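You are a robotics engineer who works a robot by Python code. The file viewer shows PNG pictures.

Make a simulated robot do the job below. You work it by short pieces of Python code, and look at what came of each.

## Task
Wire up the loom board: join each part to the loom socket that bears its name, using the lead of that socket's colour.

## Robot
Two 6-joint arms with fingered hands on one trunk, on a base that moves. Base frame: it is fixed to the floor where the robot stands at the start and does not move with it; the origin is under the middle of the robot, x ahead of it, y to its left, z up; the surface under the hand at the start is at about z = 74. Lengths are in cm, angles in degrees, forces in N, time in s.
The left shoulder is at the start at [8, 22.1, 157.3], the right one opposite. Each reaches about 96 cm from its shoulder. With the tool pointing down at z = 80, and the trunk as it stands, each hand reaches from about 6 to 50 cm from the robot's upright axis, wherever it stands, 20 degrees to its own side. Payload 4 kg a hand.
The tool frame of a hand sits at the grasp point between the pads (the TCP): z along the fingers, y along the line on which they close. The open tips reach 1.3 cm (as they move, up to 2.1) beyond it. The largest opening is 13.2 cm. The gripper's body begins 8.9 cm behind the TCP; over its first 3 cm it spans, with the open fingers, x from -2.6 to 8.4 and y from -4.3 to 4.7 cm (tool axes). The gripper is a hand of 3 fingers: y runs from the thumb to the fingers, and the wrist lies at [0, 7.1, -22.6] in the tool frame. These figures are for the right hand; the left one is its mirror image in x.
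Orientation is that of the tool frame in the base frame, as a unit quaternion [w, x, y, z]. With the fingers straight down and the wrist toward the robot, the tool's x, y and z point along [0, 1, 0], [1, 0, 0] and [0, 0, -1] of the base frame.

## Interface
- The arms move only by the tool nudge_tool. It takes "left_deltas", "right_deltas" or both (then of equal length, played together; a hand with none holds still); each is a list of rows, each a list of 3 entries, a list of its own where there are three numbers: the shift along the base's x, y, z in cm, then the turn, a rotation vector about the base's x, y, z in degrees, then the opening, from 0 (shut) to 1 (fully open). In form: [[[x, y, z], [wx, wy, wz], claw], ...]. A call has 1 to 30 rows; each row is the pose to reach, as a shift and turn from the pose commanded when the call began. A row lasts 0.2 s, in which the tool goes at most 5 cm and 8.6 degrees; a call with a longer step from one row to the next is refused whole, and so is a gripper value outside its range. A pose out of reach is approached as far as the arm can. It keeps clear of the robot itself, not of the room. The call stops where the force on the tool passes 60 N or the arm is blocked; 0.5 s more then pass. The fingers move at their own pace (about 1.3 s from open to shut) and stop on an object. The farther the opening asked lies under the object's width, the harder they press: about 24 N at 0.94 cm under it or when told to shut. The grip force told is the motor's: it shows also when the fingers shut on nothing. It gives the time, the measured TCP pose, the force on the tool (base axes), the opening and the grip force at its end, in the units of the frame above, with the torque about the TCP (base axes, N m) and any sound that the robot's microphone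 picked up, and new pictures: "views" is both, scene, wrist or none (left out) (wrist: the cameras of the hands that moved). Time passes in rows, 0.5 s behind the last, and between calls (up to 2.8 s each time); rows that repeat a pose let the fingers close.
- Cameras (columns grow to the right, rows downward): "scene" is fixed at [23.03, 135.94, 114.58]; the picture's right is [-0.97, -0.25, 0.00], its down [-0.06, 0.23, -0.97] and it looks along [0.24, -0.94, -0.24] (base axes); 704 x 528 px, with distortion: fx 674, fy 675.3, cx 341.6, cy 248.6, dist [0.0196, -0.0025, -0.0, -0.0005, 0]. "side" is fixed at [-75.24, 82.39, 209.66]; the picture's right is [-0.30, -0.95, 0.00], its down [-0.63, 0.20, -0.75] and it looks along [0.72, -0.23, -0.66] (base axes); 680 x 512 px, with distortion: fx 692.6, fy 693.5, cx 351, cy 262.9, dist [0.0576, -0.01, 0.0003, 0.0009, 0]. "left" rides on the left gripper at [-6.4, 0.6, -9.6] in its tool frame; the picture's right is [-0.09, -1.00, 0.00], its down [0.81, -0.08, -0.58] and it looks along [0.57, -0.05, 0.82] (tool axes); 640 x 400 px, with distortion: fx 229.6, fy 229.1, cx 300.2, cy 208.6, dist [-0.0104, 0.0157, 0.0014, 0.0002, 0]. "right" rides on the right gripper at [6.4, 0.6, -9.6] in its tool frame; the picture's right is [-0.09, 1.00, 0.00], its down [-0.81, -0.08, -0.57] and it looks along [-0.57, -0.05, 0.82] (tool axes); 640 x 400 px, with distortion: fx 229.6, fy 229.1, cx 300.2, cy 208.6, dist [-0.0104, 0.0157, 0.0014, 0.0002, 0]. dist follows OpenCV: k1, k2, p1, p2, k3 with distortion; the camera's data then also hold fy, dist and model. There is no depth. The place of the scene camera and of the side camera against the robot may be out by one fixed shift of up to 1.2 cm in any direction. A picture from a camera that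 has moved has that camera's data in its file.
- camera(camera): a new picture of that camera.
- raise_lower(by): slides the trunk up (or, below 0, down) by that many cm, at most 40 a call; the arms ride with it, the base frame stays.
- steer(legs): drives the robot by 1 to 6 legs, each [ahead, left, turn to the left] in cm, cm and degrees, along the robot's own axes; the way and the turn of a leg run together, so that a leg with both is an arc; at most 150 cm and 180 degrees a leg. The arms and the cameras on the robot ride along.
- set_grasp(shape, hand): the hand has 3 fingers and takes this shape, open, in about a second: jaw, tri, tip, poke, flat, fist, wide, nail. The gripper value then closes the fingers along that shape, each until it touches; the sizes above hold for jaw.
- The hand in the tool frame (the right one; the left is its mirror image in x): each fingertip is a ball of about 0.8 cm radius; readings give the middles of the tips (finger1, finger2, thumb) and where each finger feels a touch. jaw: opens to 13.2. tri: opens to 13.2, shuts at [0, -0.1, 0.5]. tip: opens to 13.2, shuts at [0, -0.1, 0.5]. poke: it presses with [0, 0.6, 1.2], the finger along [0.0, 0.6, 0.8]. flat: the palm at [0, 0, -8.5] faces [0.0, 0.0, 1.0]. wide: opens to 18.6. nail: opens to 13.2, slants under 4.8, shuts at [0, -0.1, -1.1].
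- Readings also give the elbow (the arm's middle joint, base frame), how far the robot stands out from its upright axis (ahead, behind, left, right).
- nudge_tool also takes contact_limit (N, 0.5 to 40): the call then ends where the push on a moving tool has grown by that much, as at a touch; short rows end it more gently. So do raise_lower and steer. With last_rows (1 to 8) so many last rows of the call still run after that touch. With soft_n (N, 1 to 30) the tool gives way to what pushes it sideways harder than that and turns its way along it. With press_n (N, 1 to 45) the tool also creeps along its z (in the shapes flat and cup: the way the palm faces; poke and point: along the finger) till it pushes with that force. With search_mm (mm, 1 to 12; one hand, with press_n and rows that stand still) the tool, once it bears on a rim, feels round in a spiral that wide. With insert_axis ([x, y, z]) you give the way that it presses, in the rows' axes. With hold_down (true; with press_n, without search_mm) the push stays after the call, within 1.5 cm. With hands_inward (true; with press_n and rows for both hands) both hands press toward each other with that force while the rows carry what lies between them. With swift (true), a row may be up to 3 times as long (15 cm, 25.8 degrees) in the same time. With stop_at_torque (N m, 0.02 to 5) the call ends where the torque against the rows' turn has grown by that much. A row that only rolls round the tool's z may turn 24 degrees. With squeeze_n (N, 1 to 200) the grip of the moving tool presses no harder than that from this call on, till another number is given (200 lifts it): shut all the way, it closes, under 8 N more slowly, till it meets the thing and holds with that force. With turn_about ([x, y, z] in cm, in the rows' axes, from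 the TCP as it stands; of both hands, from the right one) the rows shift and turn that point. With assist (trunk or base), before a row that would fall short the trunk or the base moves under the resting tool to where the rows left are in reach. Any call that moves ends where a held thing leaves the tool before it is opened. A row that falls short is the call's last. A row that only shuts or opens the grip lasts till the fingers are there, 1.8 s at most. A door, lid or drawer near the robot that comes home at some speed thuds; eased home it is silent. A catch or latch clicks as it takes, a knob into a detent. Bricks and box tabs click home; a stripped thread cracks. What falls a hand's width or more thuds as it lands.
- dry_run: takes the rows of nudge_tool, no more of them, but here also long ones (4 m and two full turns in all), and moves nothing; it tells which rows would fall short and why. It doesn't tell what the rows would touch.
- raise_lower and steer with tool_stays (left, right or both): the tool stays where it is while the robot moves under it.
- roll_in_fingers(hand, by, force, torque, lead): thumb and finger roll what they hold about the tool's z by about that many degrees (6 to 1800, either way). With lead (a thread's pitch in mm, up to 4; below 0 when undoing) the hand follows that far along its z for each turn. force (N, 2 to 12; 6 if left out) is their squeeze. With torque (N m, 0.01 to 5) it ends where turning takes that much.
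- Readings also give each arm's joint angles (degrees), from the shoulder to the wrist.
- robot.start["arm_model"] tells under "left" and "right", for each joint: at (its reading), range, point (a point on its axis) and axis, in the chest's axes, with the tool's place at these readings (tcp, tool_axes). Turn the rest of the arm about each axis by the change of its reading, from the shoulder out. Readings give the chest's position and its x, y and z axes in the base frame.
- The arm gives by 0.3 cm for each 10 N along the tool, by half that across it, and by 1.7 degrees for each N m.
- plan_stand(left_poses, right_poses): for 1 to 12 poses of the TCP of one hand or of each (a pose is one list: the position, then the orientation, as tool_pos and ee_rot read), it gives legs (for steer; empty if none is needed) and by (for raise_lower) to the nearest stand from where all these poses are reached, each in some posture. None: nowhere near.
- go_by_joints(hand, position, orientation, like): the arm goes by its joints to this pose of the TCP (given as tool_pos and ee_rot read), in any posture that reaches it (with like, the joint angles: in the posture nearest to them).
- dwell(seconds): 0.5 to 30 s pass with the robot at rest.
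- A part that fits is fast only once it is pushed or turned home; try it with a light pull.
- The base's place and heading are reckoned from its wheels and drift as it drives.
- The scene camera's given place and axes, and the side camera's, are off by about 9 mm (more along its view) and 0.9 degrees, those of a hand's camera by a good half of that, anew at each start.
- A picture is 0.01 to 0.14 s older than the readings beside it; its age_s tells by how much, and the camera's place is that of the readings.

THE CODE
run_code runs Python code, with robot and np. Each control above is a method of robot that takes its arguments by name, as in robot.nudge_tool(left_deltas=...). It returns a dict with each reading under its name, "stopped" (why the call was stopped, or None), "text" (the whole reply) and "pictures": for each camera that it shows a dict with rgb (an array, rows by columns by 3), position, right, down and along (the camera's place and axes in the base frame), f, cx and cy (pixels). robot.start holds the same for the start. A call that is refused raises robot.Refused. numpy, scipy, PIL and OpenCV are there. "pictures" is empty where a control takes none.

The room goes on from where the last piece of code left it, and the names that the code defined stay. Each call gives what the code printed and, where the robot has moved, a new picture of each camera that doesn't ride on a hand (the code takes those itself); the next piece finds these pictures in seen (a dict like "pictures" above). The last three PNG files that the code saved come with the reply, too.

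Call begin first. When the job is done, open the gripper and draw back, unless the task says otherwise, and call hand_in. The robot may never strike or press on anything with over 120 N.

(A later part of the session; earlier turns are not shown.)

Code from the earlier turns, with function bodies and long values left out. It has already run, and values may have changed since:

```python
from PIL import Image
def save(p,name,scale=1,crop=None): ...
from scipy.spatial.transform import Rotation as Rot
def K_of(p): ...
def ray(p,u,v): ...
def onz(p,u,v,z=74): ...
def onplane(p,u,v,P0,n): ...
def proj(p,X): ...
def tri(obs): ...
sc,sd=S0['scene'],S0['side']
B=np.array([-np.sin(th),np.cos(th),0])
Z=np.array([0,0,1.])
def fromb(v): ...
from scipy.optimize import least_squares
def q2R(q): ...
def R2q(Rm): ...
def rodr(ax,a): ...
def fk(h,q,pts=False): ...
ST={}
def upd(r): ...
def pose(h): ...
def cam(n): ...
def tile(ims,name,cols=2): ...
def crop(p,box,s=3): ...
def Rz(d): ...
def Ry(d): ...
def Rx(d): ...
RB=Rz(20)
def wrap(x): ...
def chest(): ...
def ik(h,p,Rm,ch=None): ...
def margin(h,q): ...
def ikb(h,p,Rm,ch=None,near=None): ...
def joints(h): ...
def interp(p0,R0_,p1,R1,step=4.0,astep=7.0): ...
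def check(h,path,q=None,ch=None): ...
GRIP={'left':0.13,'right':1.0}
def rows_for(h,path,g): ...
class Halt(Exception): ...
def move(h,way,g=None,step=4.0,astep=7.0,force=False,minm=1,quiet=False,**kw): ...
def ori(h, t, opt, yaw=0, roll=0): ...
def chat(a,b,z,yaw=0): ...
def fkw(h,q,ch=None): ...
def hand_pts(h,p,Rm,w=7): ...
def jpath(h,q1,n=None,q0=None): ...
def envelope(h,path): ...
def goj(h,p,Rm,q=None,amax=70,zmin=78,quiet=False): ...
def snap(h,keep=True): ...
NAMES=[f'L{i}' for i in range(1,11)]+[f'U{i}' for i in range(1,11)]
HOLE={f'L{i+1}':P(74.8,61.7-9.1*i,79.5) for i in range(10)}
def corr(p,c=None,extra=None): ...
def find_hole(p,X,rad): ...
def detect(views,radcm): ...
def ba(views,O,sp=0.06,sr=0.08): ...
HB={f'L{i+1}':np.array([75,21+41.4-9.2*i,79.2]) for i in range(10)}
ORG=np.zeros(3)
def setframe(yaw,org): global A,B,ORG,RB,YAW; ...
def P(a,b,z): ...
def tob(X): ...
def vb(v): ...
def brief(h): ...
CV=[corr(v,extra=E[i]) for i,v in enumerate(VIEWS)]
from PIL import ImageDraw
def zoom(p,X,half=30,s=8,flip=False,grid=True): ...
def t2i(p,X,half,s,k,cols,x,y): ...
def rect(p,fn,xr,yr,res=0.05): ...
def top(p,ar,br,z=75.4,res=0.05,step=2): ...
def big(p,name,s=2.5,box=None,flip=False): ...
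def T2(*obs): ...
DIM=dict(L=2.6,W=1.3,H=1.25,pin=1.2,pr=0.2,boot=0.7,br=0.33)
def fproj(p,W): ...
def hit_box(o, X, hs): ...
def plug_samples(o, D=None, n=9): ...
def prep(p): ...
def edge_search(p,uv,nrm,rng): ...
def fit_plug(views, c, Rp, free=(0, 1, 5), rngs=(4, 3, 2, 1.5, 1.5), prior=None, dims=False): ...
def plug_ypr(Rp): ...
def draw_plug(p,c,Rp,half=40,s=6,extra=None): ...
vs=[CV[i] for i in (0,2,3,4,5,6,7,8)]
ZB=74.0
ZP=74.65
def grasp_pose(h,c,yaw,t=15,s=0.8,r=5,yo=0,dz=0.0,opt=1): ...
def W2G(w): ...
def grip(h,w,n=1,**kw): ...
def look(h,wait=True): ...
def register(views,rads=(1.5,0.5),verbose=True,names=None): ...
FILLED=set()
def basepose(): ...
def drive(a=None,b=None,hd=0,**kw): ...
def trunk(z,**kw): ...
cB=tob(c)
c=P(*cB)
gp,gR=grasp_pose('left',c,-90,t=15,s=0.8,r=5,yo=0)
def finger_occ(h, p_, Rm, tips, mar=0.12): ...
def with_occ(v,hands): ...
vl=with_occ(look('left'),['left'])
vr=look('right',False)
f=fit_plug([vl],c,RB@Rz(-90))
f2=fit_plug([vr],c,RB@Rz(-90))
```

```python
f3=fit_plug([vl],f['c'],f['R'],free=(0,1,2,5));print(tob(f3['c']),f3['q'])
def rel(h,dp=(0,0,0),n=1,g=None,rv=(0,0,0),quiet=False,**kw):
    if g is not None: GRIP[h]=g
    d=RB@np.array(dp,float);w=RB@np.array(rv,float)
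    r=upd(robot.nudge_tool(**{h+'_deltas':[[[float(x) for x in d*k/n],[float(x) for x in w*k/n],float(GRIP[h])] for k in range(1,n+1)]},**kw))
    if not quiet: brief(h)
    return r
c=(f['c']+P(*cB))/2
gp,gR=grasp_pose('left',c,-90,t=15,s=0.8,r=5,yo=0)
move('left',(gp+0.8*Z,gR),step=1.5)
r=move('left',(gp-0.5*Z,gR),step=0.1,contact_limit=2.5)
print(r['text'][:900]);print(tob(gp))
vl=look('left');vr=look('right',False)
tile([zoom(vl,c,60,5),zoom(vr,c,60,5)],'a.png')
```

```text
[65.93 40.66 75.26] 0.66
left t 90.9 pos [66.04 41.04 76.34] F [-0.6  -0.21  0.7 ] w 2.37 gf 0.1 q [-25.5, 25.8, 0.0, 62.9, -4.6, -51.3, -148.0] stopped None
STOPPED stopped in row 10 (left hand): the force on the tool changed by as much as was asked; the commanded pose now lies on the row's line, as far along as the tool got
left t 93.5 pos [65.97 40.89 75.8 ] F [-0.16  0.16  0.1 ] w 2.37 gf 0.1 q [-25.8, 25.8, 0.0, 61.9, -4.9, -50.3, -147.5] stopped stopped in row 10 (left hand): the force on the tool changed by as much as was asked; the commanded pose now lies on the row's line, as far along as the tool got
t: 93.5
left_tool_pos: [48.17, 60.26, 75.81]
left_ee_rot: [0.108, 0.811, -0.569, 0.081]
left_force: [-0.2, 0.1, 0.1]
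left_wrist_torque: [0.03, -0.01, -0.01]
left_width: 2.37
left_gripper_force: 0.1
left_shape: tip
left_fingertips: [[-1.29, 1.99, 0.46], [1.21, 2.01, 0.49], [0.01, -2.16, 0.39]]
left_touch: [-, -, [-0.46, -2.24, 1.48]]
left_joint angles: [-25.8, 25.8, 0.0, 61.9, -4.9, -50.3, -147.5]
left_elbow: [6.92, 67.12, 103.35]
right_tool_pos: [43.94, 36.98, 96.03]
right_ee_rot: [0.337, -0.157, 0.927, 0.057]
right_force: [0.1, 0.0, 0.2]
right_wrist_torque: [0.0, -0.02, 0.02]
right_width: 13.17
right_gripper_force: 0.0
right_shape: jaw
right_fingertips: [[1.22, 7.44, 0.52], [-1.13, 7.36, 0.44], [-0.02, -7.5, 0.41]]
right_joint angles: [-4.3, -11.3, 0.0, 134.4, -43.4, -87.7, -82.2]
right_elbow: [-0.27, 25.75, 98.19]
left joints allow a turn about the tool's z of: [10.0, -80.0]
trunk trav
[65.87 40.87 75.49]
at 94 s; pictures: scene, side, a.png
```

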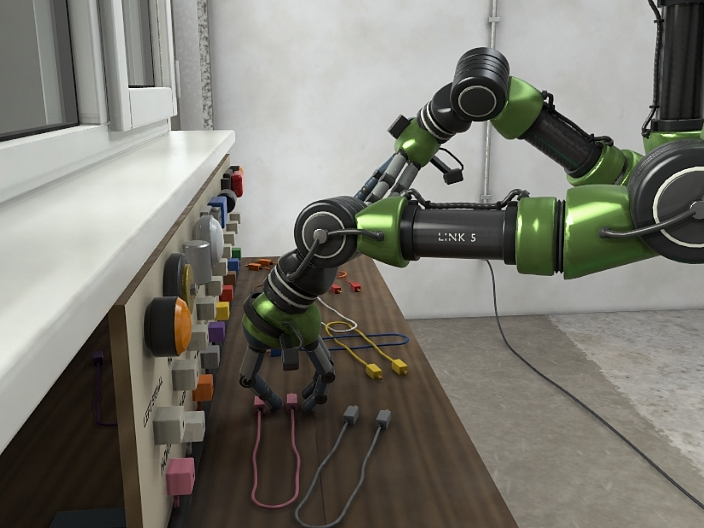

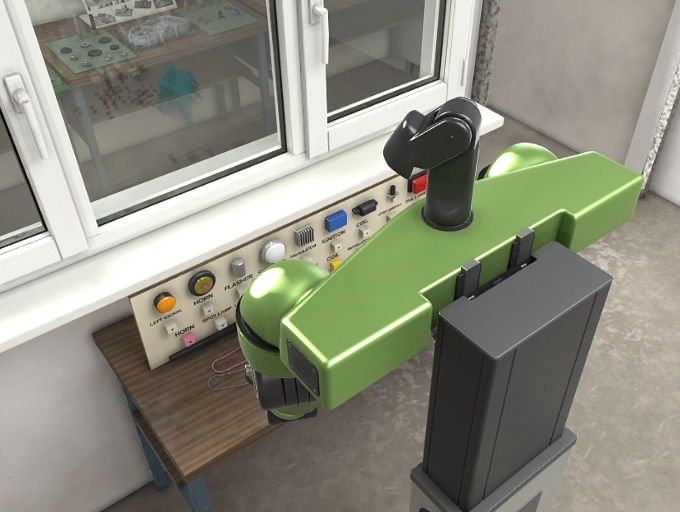

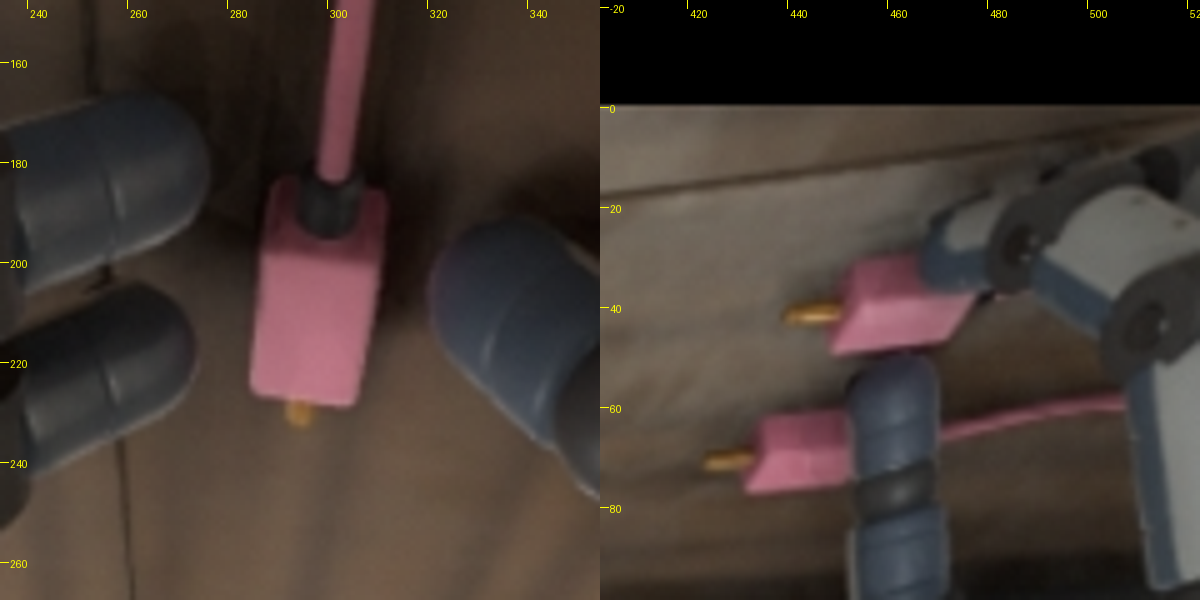

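```python
def tips(h): print('   tips',ST[h+'_fingertips'],'touch',LAST.get(h+'_touch'),'w',ST[h+'_width'],'gf',ST[h+'_gripper_force'])
LAST={}
def upd(r):
    LAST.clear()
    for k,v in r.items():
        if k not in('pictures',): LAST[k]=v
        if k not in('pictures','text'): ST[k]=v
    return r
rel('left',(0,0,0.05))
r=grip('left',0,2,squeeze_n=10);brief('left');tips('left')
vl=look('left');vr=look('right',False);ims=[zoom(vl,c,60,5),zoom(vr,c,60,5)]
rel('left',(0,0,3),4);tips('left')
vl=look('left');vr=look('right',False);ims+=[zoom(vl,c+3*Z,60,5),zoom(vr,c+3*Z,60,5)]
tile(ims,'a.png')
```

```text
left t 94.3 pos [65.96 40.95 75.82] F [-0.4   0.67  0.  ] w 2.36 gf 0.0 q [-25.7, 25.8, 0.0, 62.0, -4.8, -50.3, -147.7] stopped None
left t 96.2 pos [65.8  40.95 76.02] F [-1.51  0.53  5.5 ] w 0.43 gf 9.3 q [-25.7, 25.8, 0.0, 62.2, -4.6, -50.6, -147.8] stopped None
   tips [[-1.21, 1.13, 0.57], [1.13, 1.04, 0.48], [-0.04, -0.94, 0.31]] touch [[-1.08, 0.52, 0.76], [1.13, 0.86, 1.06], [-0.06, -0.29, 0.53]] w 0.43 gf 9.3
left t 98.1 pos [65.91 40.96 78.84] F [1.11 0.46 0.2 ] w 0.18 gf 10.5 q [-25.7, 25.1, 0.0, 68.1, -4.4, -55.7, -148.2] stopped None
   tips [[-1.18, 0.43, 0.41], [1.16, 1.2, 0.53], [-0.01, -0.48, 0.14]] touch [None, [0.72, 1.02, 1.38], [-0.06, -0.08, 0.59]] w 0.18 gf 10.5
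at 99 s; pictures: scene, side, a.png
```

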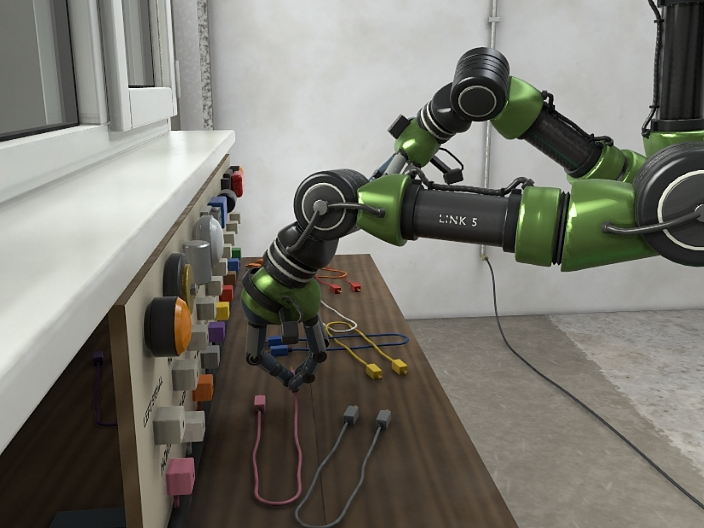

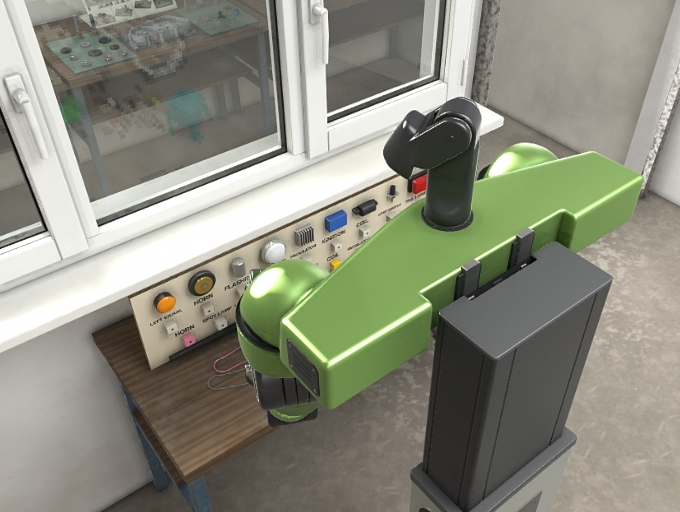

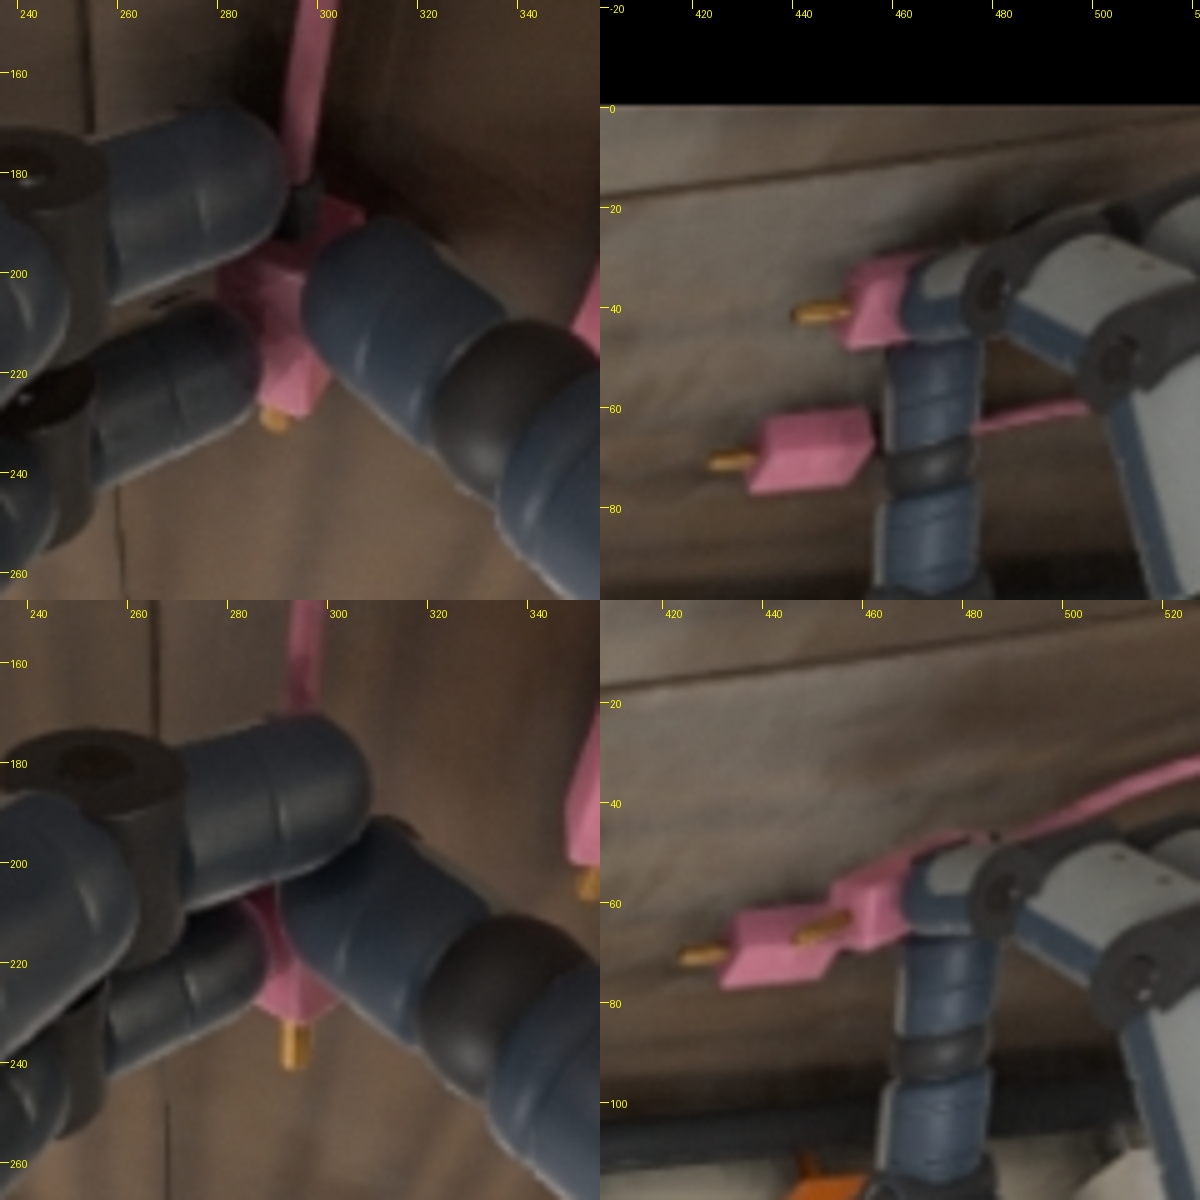

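```python
rel('left',(0,0,-2.0),3)
rel('left',(0,0,-0.8),8,contact_limit=2)
grip('left',2.4,1)
rel('left',(0,0,4),3)
vl=with_occ(look('left'),['left']);vr=look('right',False)
tile([zoom(vl,c,60,5),zoom(vr,c,60,5)],'a.png')
RHO=0.1
def plug_samples(o,D=None,n=9):
    D=D or DIM;hs=np.array([D['L'],D['W'],D['H']])/2;Pn=[];Tn=[];Wn=[];rho=D.get('rho',0.1)
    for ax in range(3):
        j,k=[i for i in range(3) if i!=ax]
        for sj in(-1,1):
            for sk in(-1,1):
                e=np.zeros(3);e[j]=sj*(hs[j]-rho);e[k]=sk*(hs[k]-rho)
                v=o-e;vj=sj*v[j]>rho;vk=sk*v[k]>rho
                if not(vj or vk): continue
                nn=np.zeros(3)
                if vj and vk: nn[j]=sj*.707;nn[k]=sk*.707
                else:
                    nn[j],nn[k]=-v[k],v[j];nn/=np.linalg.norm(nn)
                    if nn[j]*sj+nn[k]*sk<0: nn=-nn
                m=n if ax==0 else max(4,n*2//3)
                for s in np.linspace(-0.75,0.75,m):
                    x=e+rho*nn;x[ax]=s*hs[ax]
                    Pn.append(x);Tn.append(np.eye(3)[ax]);Wn.append(0.3 if (vj and vk) else 1.0)
    nb=len(Pn)
    side=np.cross([1,0,0],o);side/=np.linalg.norm(side)
    for x0,x1,r in((hs[0]+0.15,hs[0]+D['pin']-0.2,D['pr']),(-hs[0]-0.15,-hs[0]-D['boot']+0.15,D['br'])):
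        for x in np.linspace(x0,x1,4 if x0>0 else 2):
            for sg in(-1,1): Pn.append(np.array([x,0,0])+sg*r*side);Tn.append(np.array([1.,0,0]));Wn.append(0.7 if x0>0 else 0.3)
    Pn,Tn,Wn=np.array(Pn),np.array(Tn),np.array(Wn)
    ok=np.ones(len(Pn),bool);ok[nb:]=~hit_box(o,Pn[nb:],hs)
    # body edges hidden by the boot
    bo=hit_box(o-np.array([-hs[0]-0.35,0,0]),Pn[:nb]-np.array([-hs[0]-0.35,0,0]),np.array([0.35,0.38,0.38]));ok[:nb]=~bo
    return Pn[ok],Tn[ok],Wn[ok]
yw0=19.42
for rho in (0.05,0.1,0.15,0.2):
    DIM.update(L=2.6,W=1.3,H=1.3,pin=1.2,rho=rho)
    ff=fit_plug(vs,np.array([-0.47,0.64,-0.01])+Rz(yw0)@np.array([69.74,39.83,74.65]),Rz(yw0-90),free=(0,1,2,5),dims=True);print(rho,ff['c'][2].round(2),ff['q'],[round(float(ff['D'][k]),3) for k in 'LWH'])
```

```text
left t 99.6 pos [65.88 40.97 76.84] F [ 0.95  0.3  -0.4 ] w 0.18 gf 10.1 q [-25.7, 25.5, 0.0, 64.2, -4.7, -52.2, -147.9] stopped None
left t 101.4 pos [65.81 40.83 76.34] F [-0.33 -0.63  0.1 ] w 0.17 gf 10.3 q [-25.7, 25.6, 0.0, 63.4, -4.7, -51.5, -147.8] stopped stopped in row 7 (left hand): the force on the tool changed by as much as was asked; the commanded pose now lies on the row's line, as far along as the tool got
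left t 103.4 pos [65.81 40.85 80.28] F [ 0.12 -0.57  0.2 ] w 2.44 gf 0.2 q [-25.7, 24.9, 0.0, 70.9, -4.3, -58.4, -148.4] stopped None
0.05 74.66 0.58 [2.547, 1.277, 1.184]
0.1 74.66 0.57 [2.57, 1.31, 1.211]
0.15 74.66 0.57 [2.588, 1.341, 1.239]
0.2 74.67 0.56 [2.605, 1.373, 1.264]
at 104 s; pictures: scene, side, a.png
```

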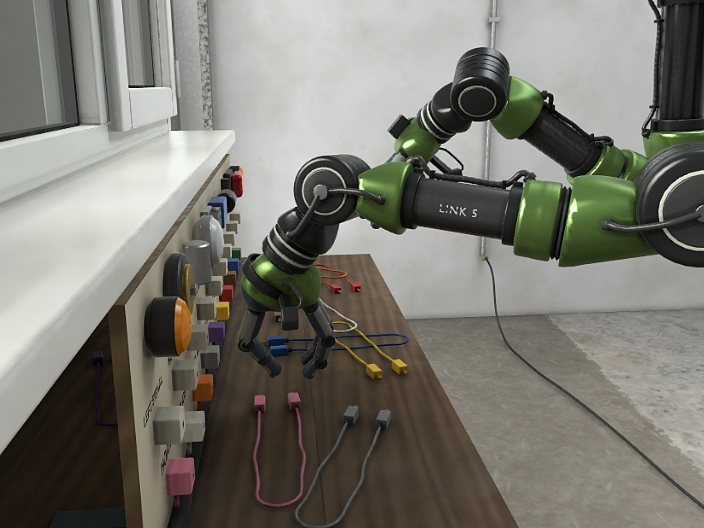

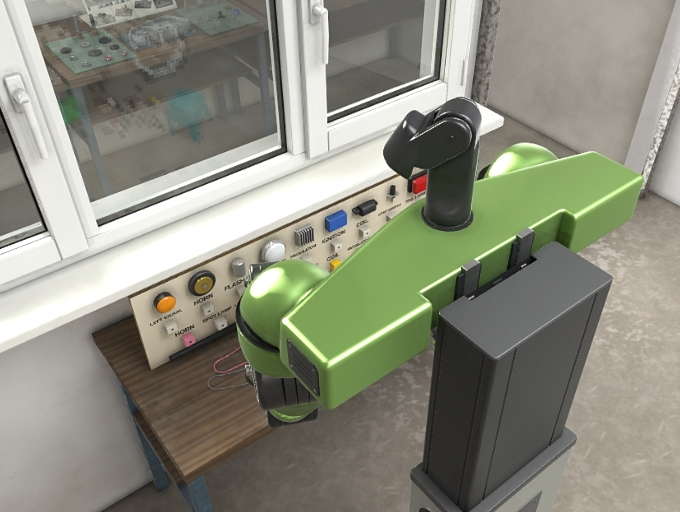

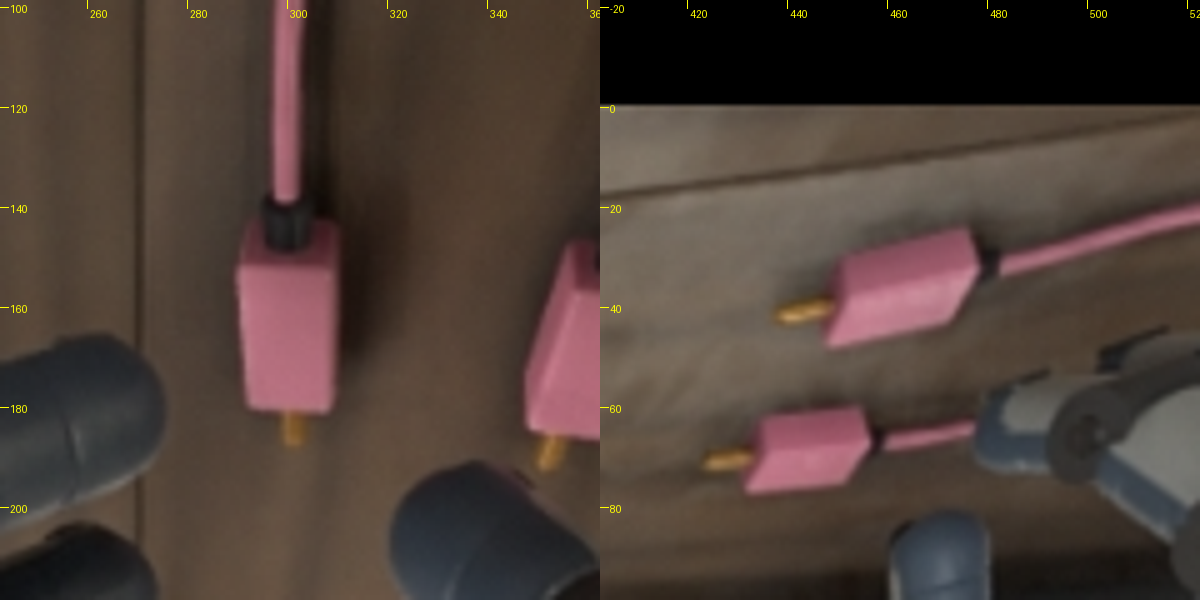

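```python
DIM.update(L=2.58,W=1.3,H=1.22,pin=1.22,rho=0.1)
def bench_fit(views,a,b,yaw,multi=True):
    best=None
    for da,db,dy in ([(0,0,0)]+([(.3,0,0),(-.3,0,0),(0,.3,0),(0,-.3,0),(0,0,10),(0,0,-10)] if multi else [])):
        try: f=fit_plug(views,P(a+da,b+db,ZP),RB@Rz(yaw+dy),rngs=(5,3,2,1.5))
        except Exception as ex: continue
        if best is None or f['q']*f['n']>best['q']*best['n']: best=f
    best['yaw']=plug_ypr(best['R'])[0];return best
f=bench_fit([vl,vr],65.5,40,-83);print(tob(f['c']),f['yaw'],f['q'])
move('left',(P(62,41,84),ori('left',0,1,f['yaw'])))
upd(robot.set_grasp(shape='nail',hand='left'))
grip('left',2.2);tips('left')
c=f['c'];gR=ori('left',0,1,f['yaw'])
move('left',(c+2.5*Z,gR))
vl=with_occ(look('left'),['left'])
f=bench_fit([vl],*tob(c)[:2],f['yaw'],False);print(tob(f['c']),f['yaw'],f['q']);c=f['c'];gR=ori('left',0,1,f['yaw'])
move('left',(c+0.2*Z,gR),step=1)
r=move('left',(c-1.3*Z,gR),step=0.1,contact_limit=2.5);tips('left')
vl=look('left');vr=look('right',False)
tile([zoom(vl,c,70,5),zoom(vr,c,70,5)],'a.png')
```

```text
[65.61 39.66 74.65] -83.34356960296525 0.38
left t 104.9 pos [62.03 41.04 84.17] F [ 1.   -0.78 -0.1 ] w 2.44 gf 0.0 q [-34.6, 22.2, 0.0, 81.7, -25.6, -72.7, -138.7] stopped None
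   tips [[-1.22, 1.74, -1.08], [1.22, 1.87, -1.16], [-0.05, -1.98, -1.29]] touch None w 2.2 gf 0.0
left t 109.4 pos [65.47 39.77 76.98] F [ 0.47 -0.17 -0.6 ] w 2.1 gf 0.0 q [-34.0, 29.1, 0.0, 59.1, -28.9, -58.8, -131.7] stopped None
[65.65 39.59 74.65] -82.52206850781594 0.76
left t 111.0 pos [65.83 39.5  74.93] F [ 0.38  0.18 -0.6 ] w 2.1 gf 0.0 q [-34.0, 30.8, 0.0, 52.9, -30.6, -55.3, -128.4] stopped None
STOPPED stopped in row 15 (left hand): the force on the tool changed by as much as was asked; the commanded pose now lies on the row's line, as far along as the tool got
left t 114.5 pos [65.58 39.65 73.89] F [ 0.11 -0.89  0.8 ] w 2.18 gf 0.1 q [-33.9, 31.0, 0.0, 50.6, -31.2, -53.6, -126.6] stopped stopped in row 15 (left hand): the force on the tool changed by as much as was asked; the commanded pose now lies on the row's line, as far along as the tool got
   tips [[-1.16, 1.86, -1.01], [1.19, 1.91, -0.98], [-0.05, -1.98, -1.29]] touch [None, None, [-0.14, -2.02, -0.23]] w 2.18 gf 0.1
at 115 s; pictures: scene, side, a.png
```

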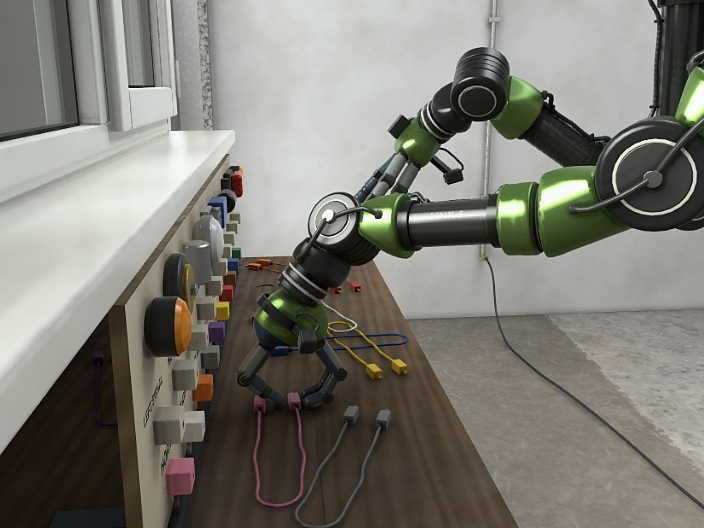

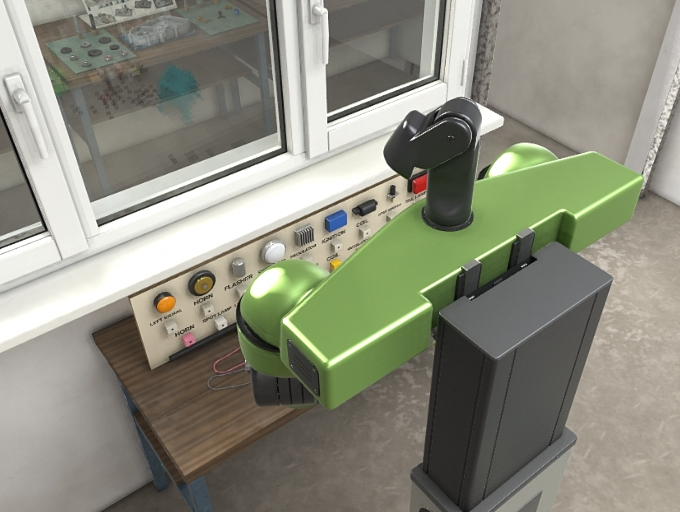

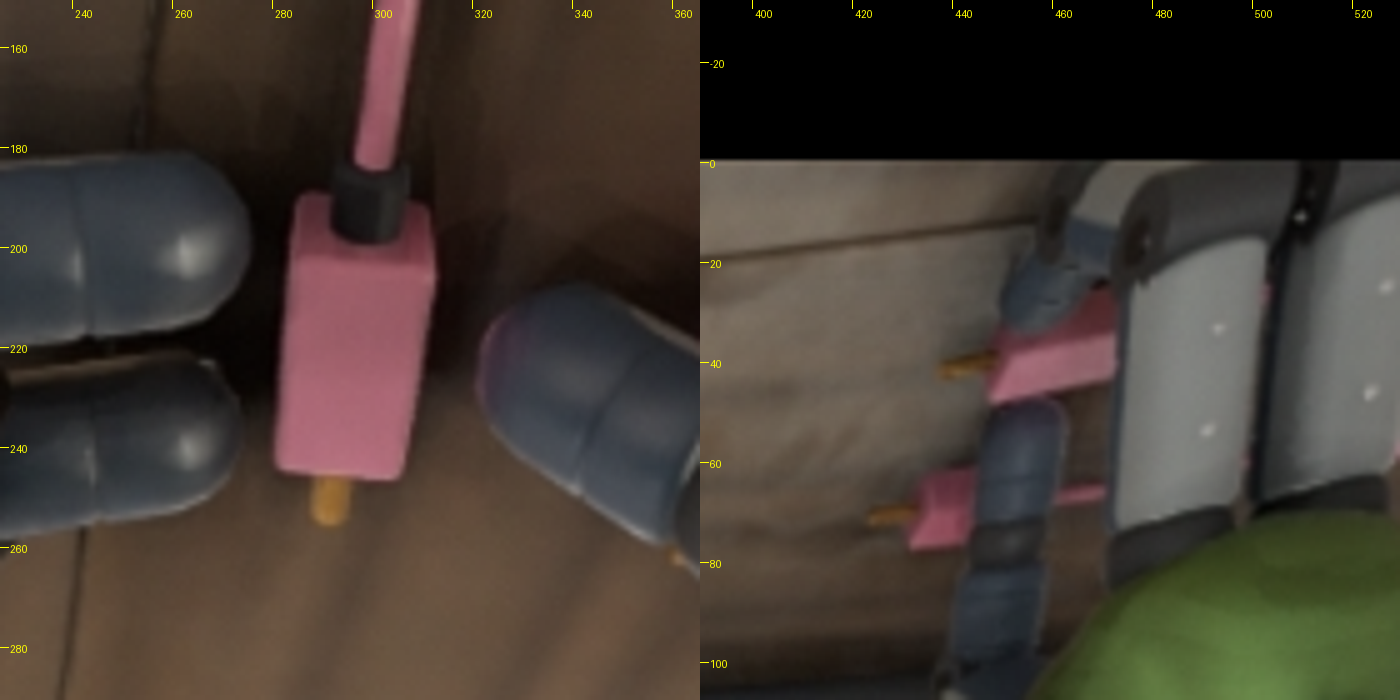

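```python
r=grip('left',0,3,squeeze_n=5,press_n=3);brief('left');tips('left')
vl=look('left');vr=look('right',False);ims=[zoom(vl,c,70,5),zoom(vr,c,70,5)]
rel('left',(0,0,3.2),4);tips('left')
vl=look('left');vr=look('right',False);ims+=[zoom(vl,c+3*Z,70,5),zoom(vr,c+3*Z,70,5)]
tile(ims,'a.png')
```

```text
left t 117.1 pos [65.76 39.61 73.65] F [0.04 0.41 2.6 ] w 0.98 gf 4.8 q [-34.1, 30.9, 0.0, 50.6, -31.7, -53.2, -126.1] stopped None
   tips [[-1.15, 1.18, -1.09], [1.16, 1.15, -1.14], [-0.07, -1.34, -1.23]] touch [[-1.16, 0.61, -0.99], [1.1, 0.66, -1.15], [0.03, -0.79, -1.17]] w 0.98 gf 4.8
left t 118.9 pos [65.77 39.56 76.65] F [ 0.69 -0.14  0.  ] w 0.97 gf 5.8 q [-34.1, 29.5, 0.0, 57.9, -29.6, -58.4, -129.8] stopped None
   tips [[-1.15, 1.18, -1.09], [1.16, 1.15, -1.14], [-0.07, -1.34, -1.23]] touch [[-1.18, 0.63, -1.11], [1.12, 0.55, -1.09], [0.0, -0.67, -1.17]] w 0.97 gf 5.8
at 119 s; pictures: scene, side, a.png
```

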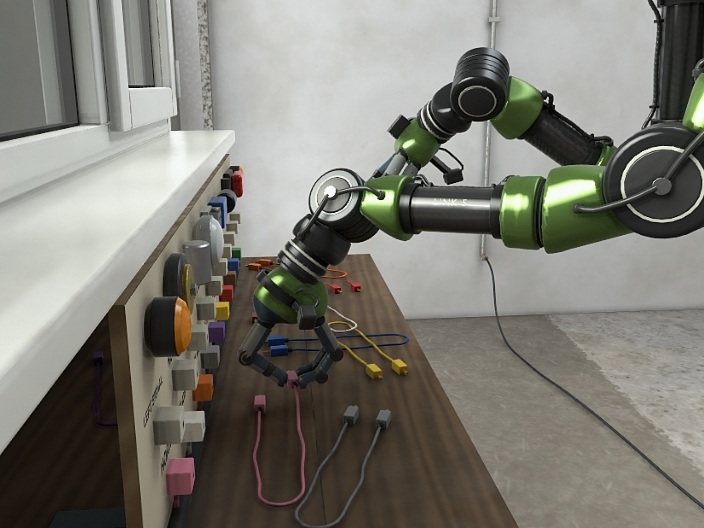

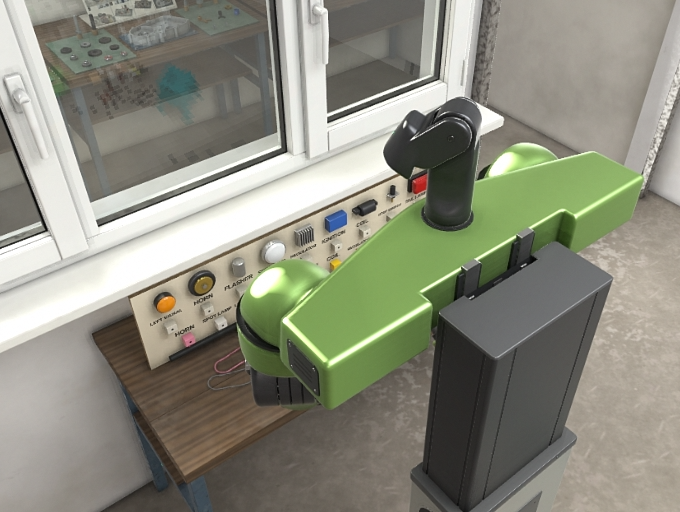

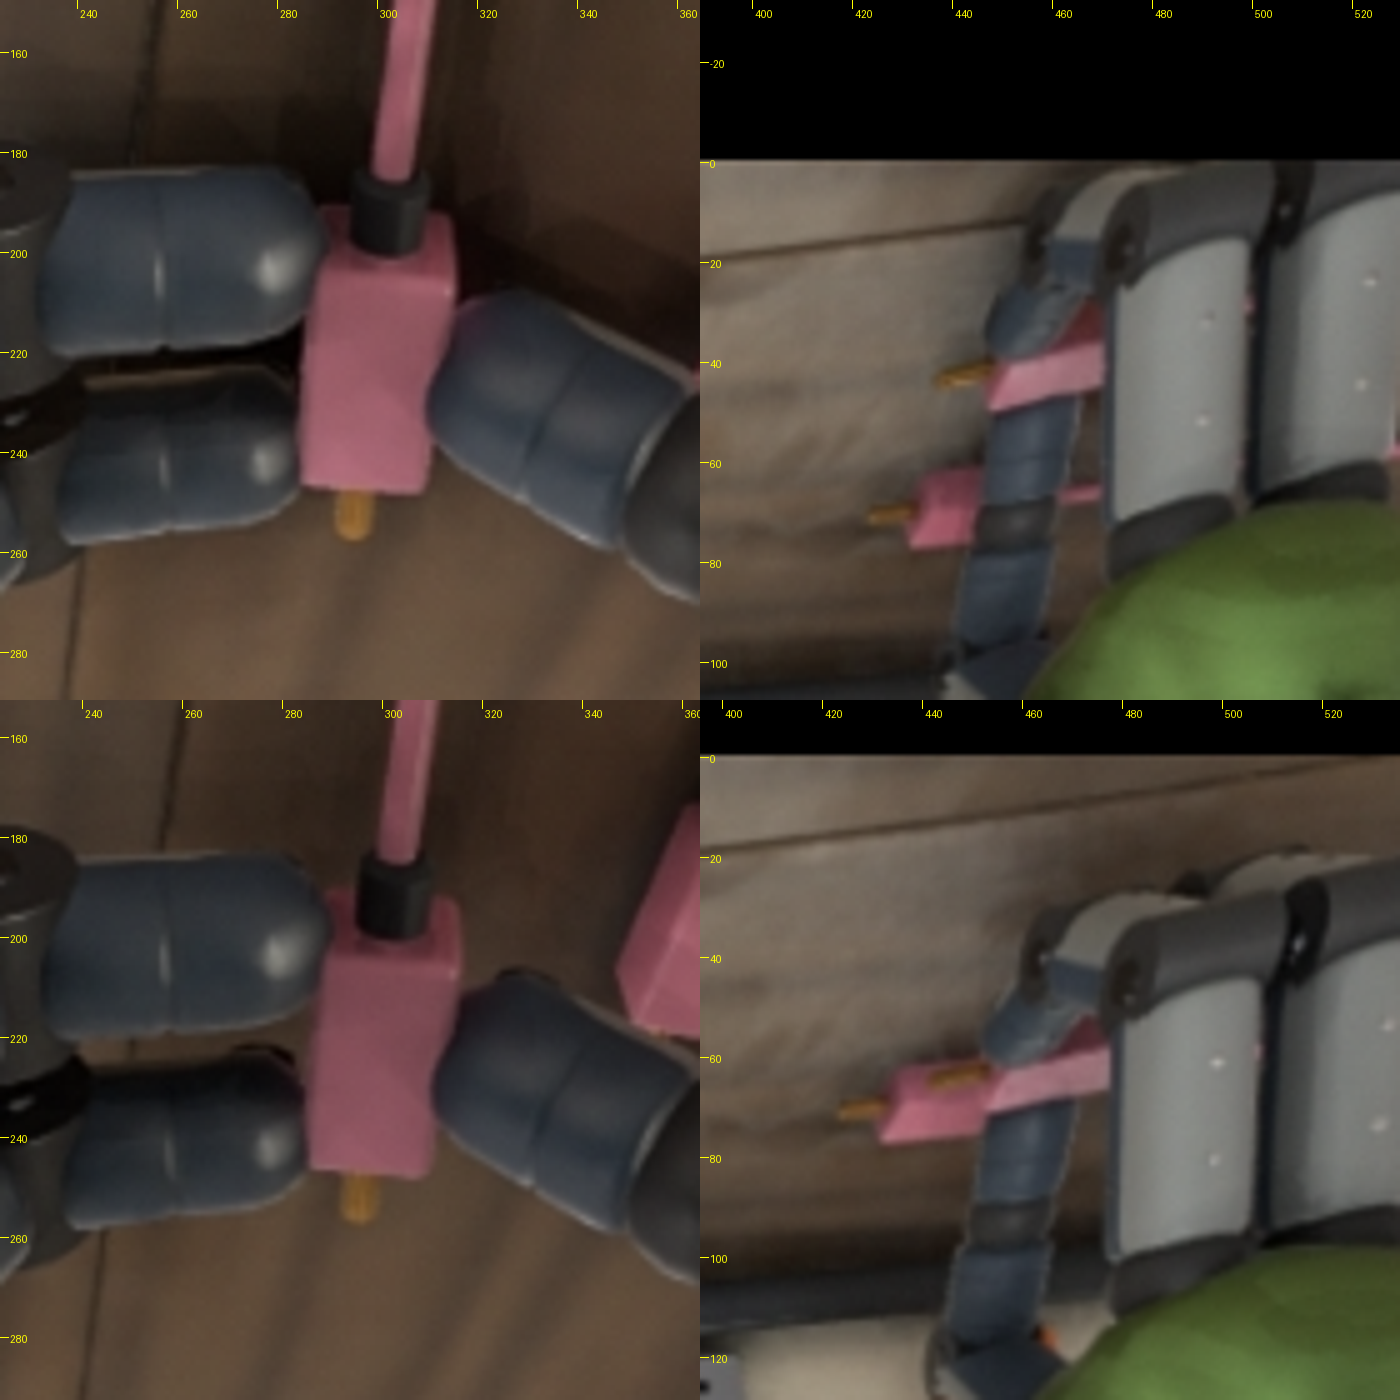

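```python
FR0=(19.42,np.array([-0.47,0.64,-0.01]))
def to_now(p,fr):
    # a picture taken under registration fr, carried over to the present registration
    y0,o0=fr;M=RB@Rz(y0).T;q=dict(p);q['position']=ORG+M@(np.array(p['position'])-o0)
    for k in('right','down','along'): q[k]=M@np.array(p[k])
    return q
scn=to_now(sc,FR0)
def onb(p,u,v,b): return tob(onplane(p,u,v,P(0,b,0),B))
for n,u,v,b in [('U1 lamp',191.7,327.5,66),('U1 face',181,425,67.3),('horn nut',197,289.5,56),('horn disc',193.7,280,54),('flasher',211.2,270,46),('spot',223.2,242.5,36),('regul',220.7,215,23.5),('ign',227,205,13),('coil',237,200,4),('tail',244,182.5,-17.5),('U10 face',240.5,217,-25.3),('U9 face',237.7,227,-15.3),('U4 face',215.7,308,37.3)]:
    print(n,onb(scn,u,v,b))
CVn=[to_now(v,FR0) for v in CV]
def front(p,br,zr,a=75,res=0.05,step=2):
    im=Image.fromarray(rect(p,lambda b,z:np.stack([b*0+a,b,z],1),(br[1],br[0]),(zr[1],zr[0]),res));d=ImageDraw.Draw(im)
    for b in range(int(np.ceil(br[0]/step))*step,int(br[1])+1,step):
        x=(br[1]-b)/res;d.line([(x,0),(x,8)],fill='red');d.text((x+2,8),str(b),fill='red')
    for z in range(int(np.ceil(zr[0]/step))*step,int(zr[1])+1,step):
        y=(zr[1]-z)/res;d.line([(0,y),(8,y)],fill='red');d.text((10,y-4),str(z),fill='red')
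    return im
tile([front(CVn[0],(22,74),(75,101),74.5,0.07),front(CVn[5],(2,54),(75,101),74.5,0.07),front(CVn[14],(-22,30),(75,101),74.5,0.07),front(CVn[1],(-34,18),(75,101),74.5,0.07)],'a.png')
vr=look('right',False);big(vr,'b.png',2)
```

```text
U1 lamp [75.15 66.   94.61]
U1 face [76.28 67.3  86.46]
horn nut [75.92 56.   94.8 ]
horn disc [76.47 54.   95.18]
flasher [75.62 46.   93.93]
spot [75.11 36.   94.7 ]
regul [76.48 23.5  95.79]
ign [76.44 13.   95.33]
coil [75.49  4.   94.56]
tail [ 75.49 -17.5   94.4 ]
U10 face [ 76.98 -25.3   85.75]
U9 face [ 76.94 -15.3   85.68]
U4 face [76.28 37.3  86.48]
at 119 s; pictures: a.png, b.png
```

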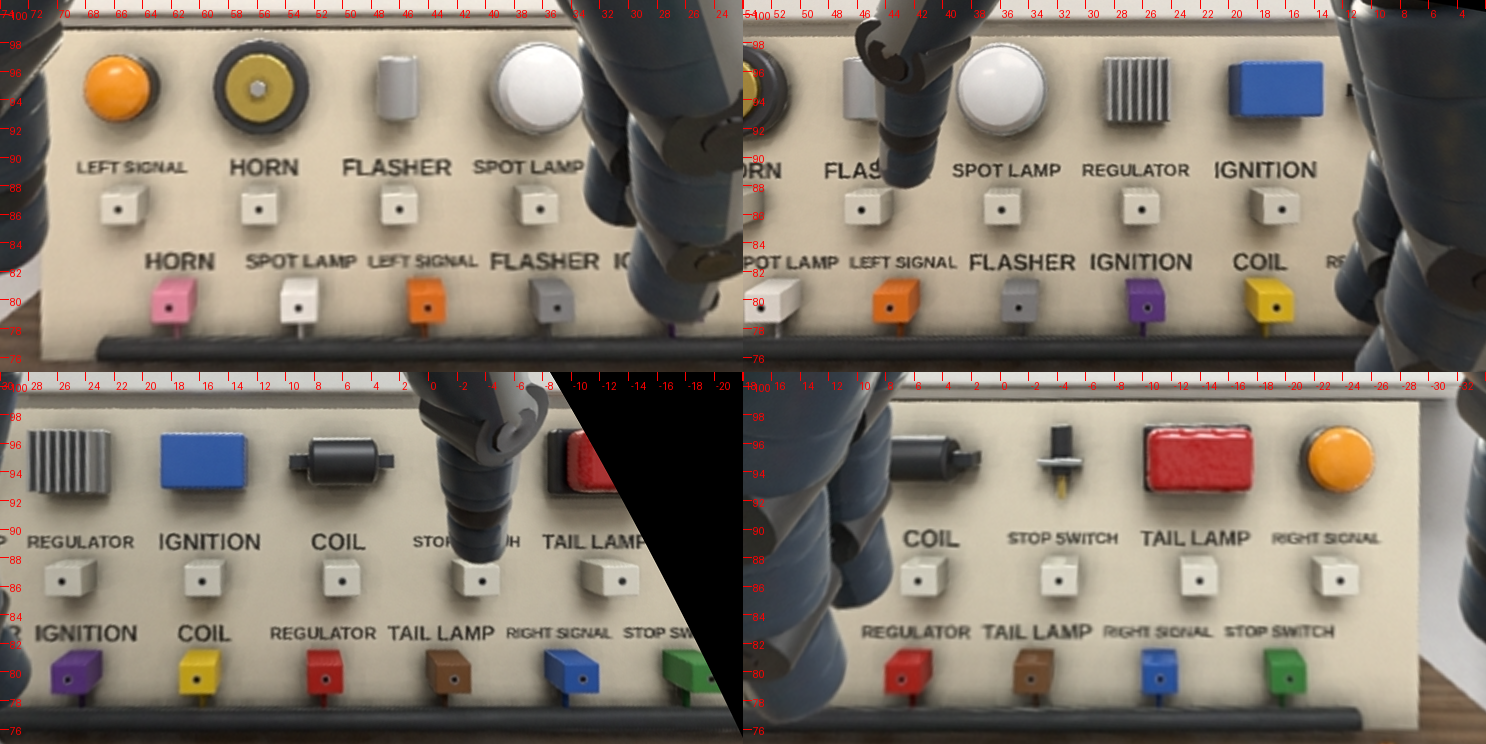

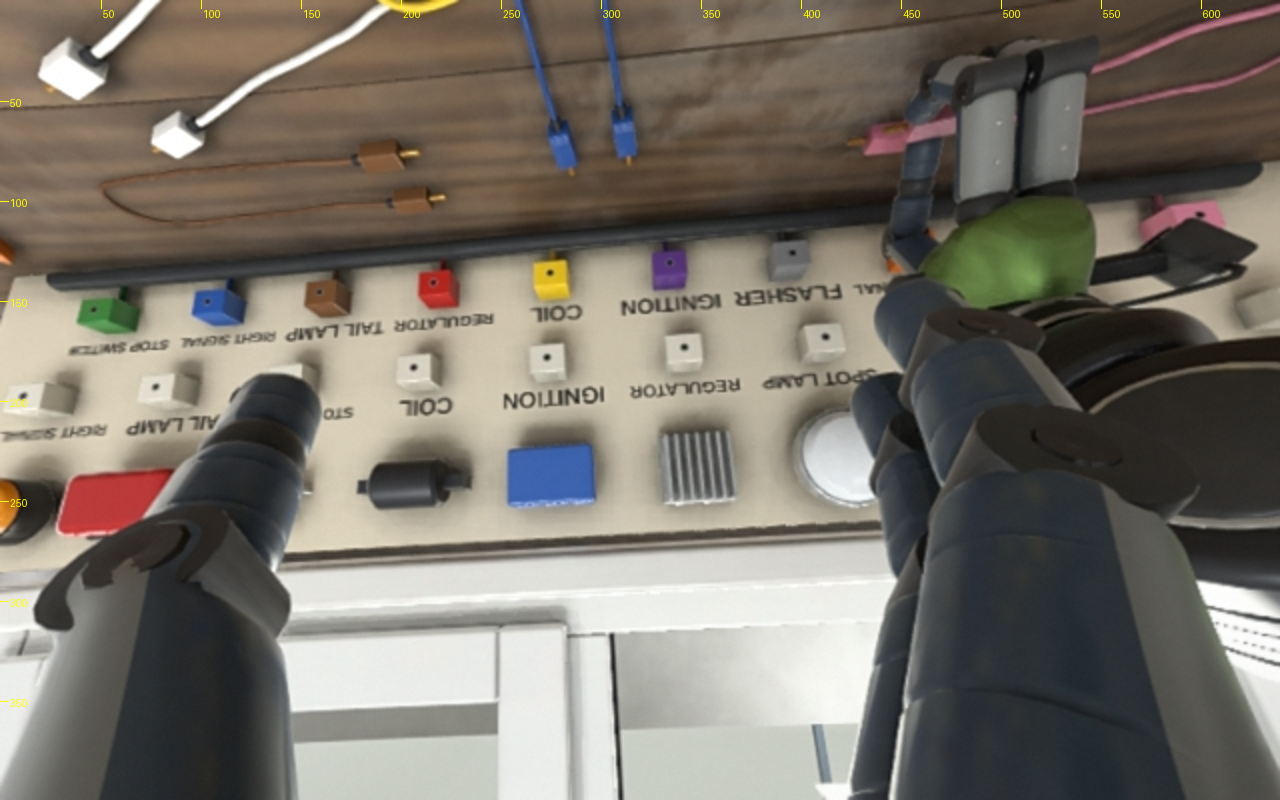

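```python
HELD={}
def held_world(h):
    p,Rm=pose(h);return p+Rm@HELD[h][0],Rm@HELD[h][1]
def set_held(h,c,Rp):
    p,Rm=pose(h);HELD[h]=(Rm.T@(c-p),Rm.T@Rp)
def nominal(h,s=0,opt=1):
    Rm=ori(h,0,opt);return np.array([(s if (h=='left')==(opt==1) else -s),-0.07,-1.0]),Rm.T@RB
def held_info(h):
    c,Rp=HELD[h];c0,R00=nominal(h)
    e=Rot.from_matrix(R00.T@Rp).as_euler('ZYX',degrees=True)
    return f'c_tool {c} yaw {e[0]:.1f} pin-up {-e[1]:.1f} roll {e[2]:.1f} tip_tool {c+2.5*Rp[:,0]}'
def fit_held(h,views,prior=(0.4,0.2,0.25,15,10,6),rngs=(5,3,2,1.5,1.5),keep=True,starts=((0,0,0,0,0,0),)):
    c,Rp=held_world(h);best=None
    for st in starts:
        f=fit_plug(views,c+Rp@np.array(st[:3]),Rp@Rot.from_rotvec(np.radians(st[3:])).as_matrix(),free=range(6),prior=prior,rngs=rngs)
        if best is None or f['q']*f['n']>best['q']*best['n']: best=f
    f=best;old=HELD[h];set_held(h,f['c'],f['R']);print('  held',held_info(h),'q',f['q'],'n',f['n'],'sd',f['sd'])
    if not keep: HELD[h]=old
    return f
HELD['left']=nominal('left')
vl=with_occ(look('left'),['left']);f=fit_held('left',[vl])
ims=[draw_plug(vl,f['c'],f['R'],50,6)]
move('left',[(P(64,44,81),ori('left',10,1,-65)),(P(65,55,83),ori('left',15,1,-25)),(P(68,62.4,82),ori('left',15,1,0))],step=2,astep=5);tips('left')
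tgt=(P(60,47,85),ori('right',40,1,60));print(check('right',interp(*pose('right'),*tgt)))
vl=with_occ(look('left'),['left']);f=fit_held('left',[vl])
ims.append(draw_plug(vl,f['c'],f['R'],50,6));tile(ims,'a.png')
```

```text
held c_tool [-0.27 -0.08 -0.96] yaw 0.2 pin-up 2.1 roll 1.5 tip_tool [ 2.23 -0.09 -1.05] q 0.67 n 34 sd [0.04 0.01 0.06 0.73 1.06 0.26]
left t 123.9 pos [67.86 62.44 82.21] F [ 1.36 -0.05  0.  ] w 0.97 gf 5.2 q [-16.3, 22.3, 0.0, 77.2, -42.3, -95.9, -75.1] stopped None
   tips [[-1.15, 1.18, -1.09], [1.16, 1.15, -1.14], [-0.07, -1.34, -1.23]] touch [[-1.18, 0.64, -1.12], [1.13, 0.58, -1.1], [0.08, -0.78, -1.13]] w 0.97 gf 5.2
(np.float64(15.0), np.float64(5.7), array([ -19.91,   -1.83,    0.  ,  105.49,  -14.08,  -51.09, -110.54]))
  held c_tool [ 0.17 -0.09 -0.64] yaw -0.1 pin-up 9.8 roll 2.1 tip_tool [ 2.63 -0.08 -1.06] q 0.53 n 33 sd [0.03 0.01 0.05 0.84 1.39 0.24]
at 124 s; pictures: scene, side, a.png
```

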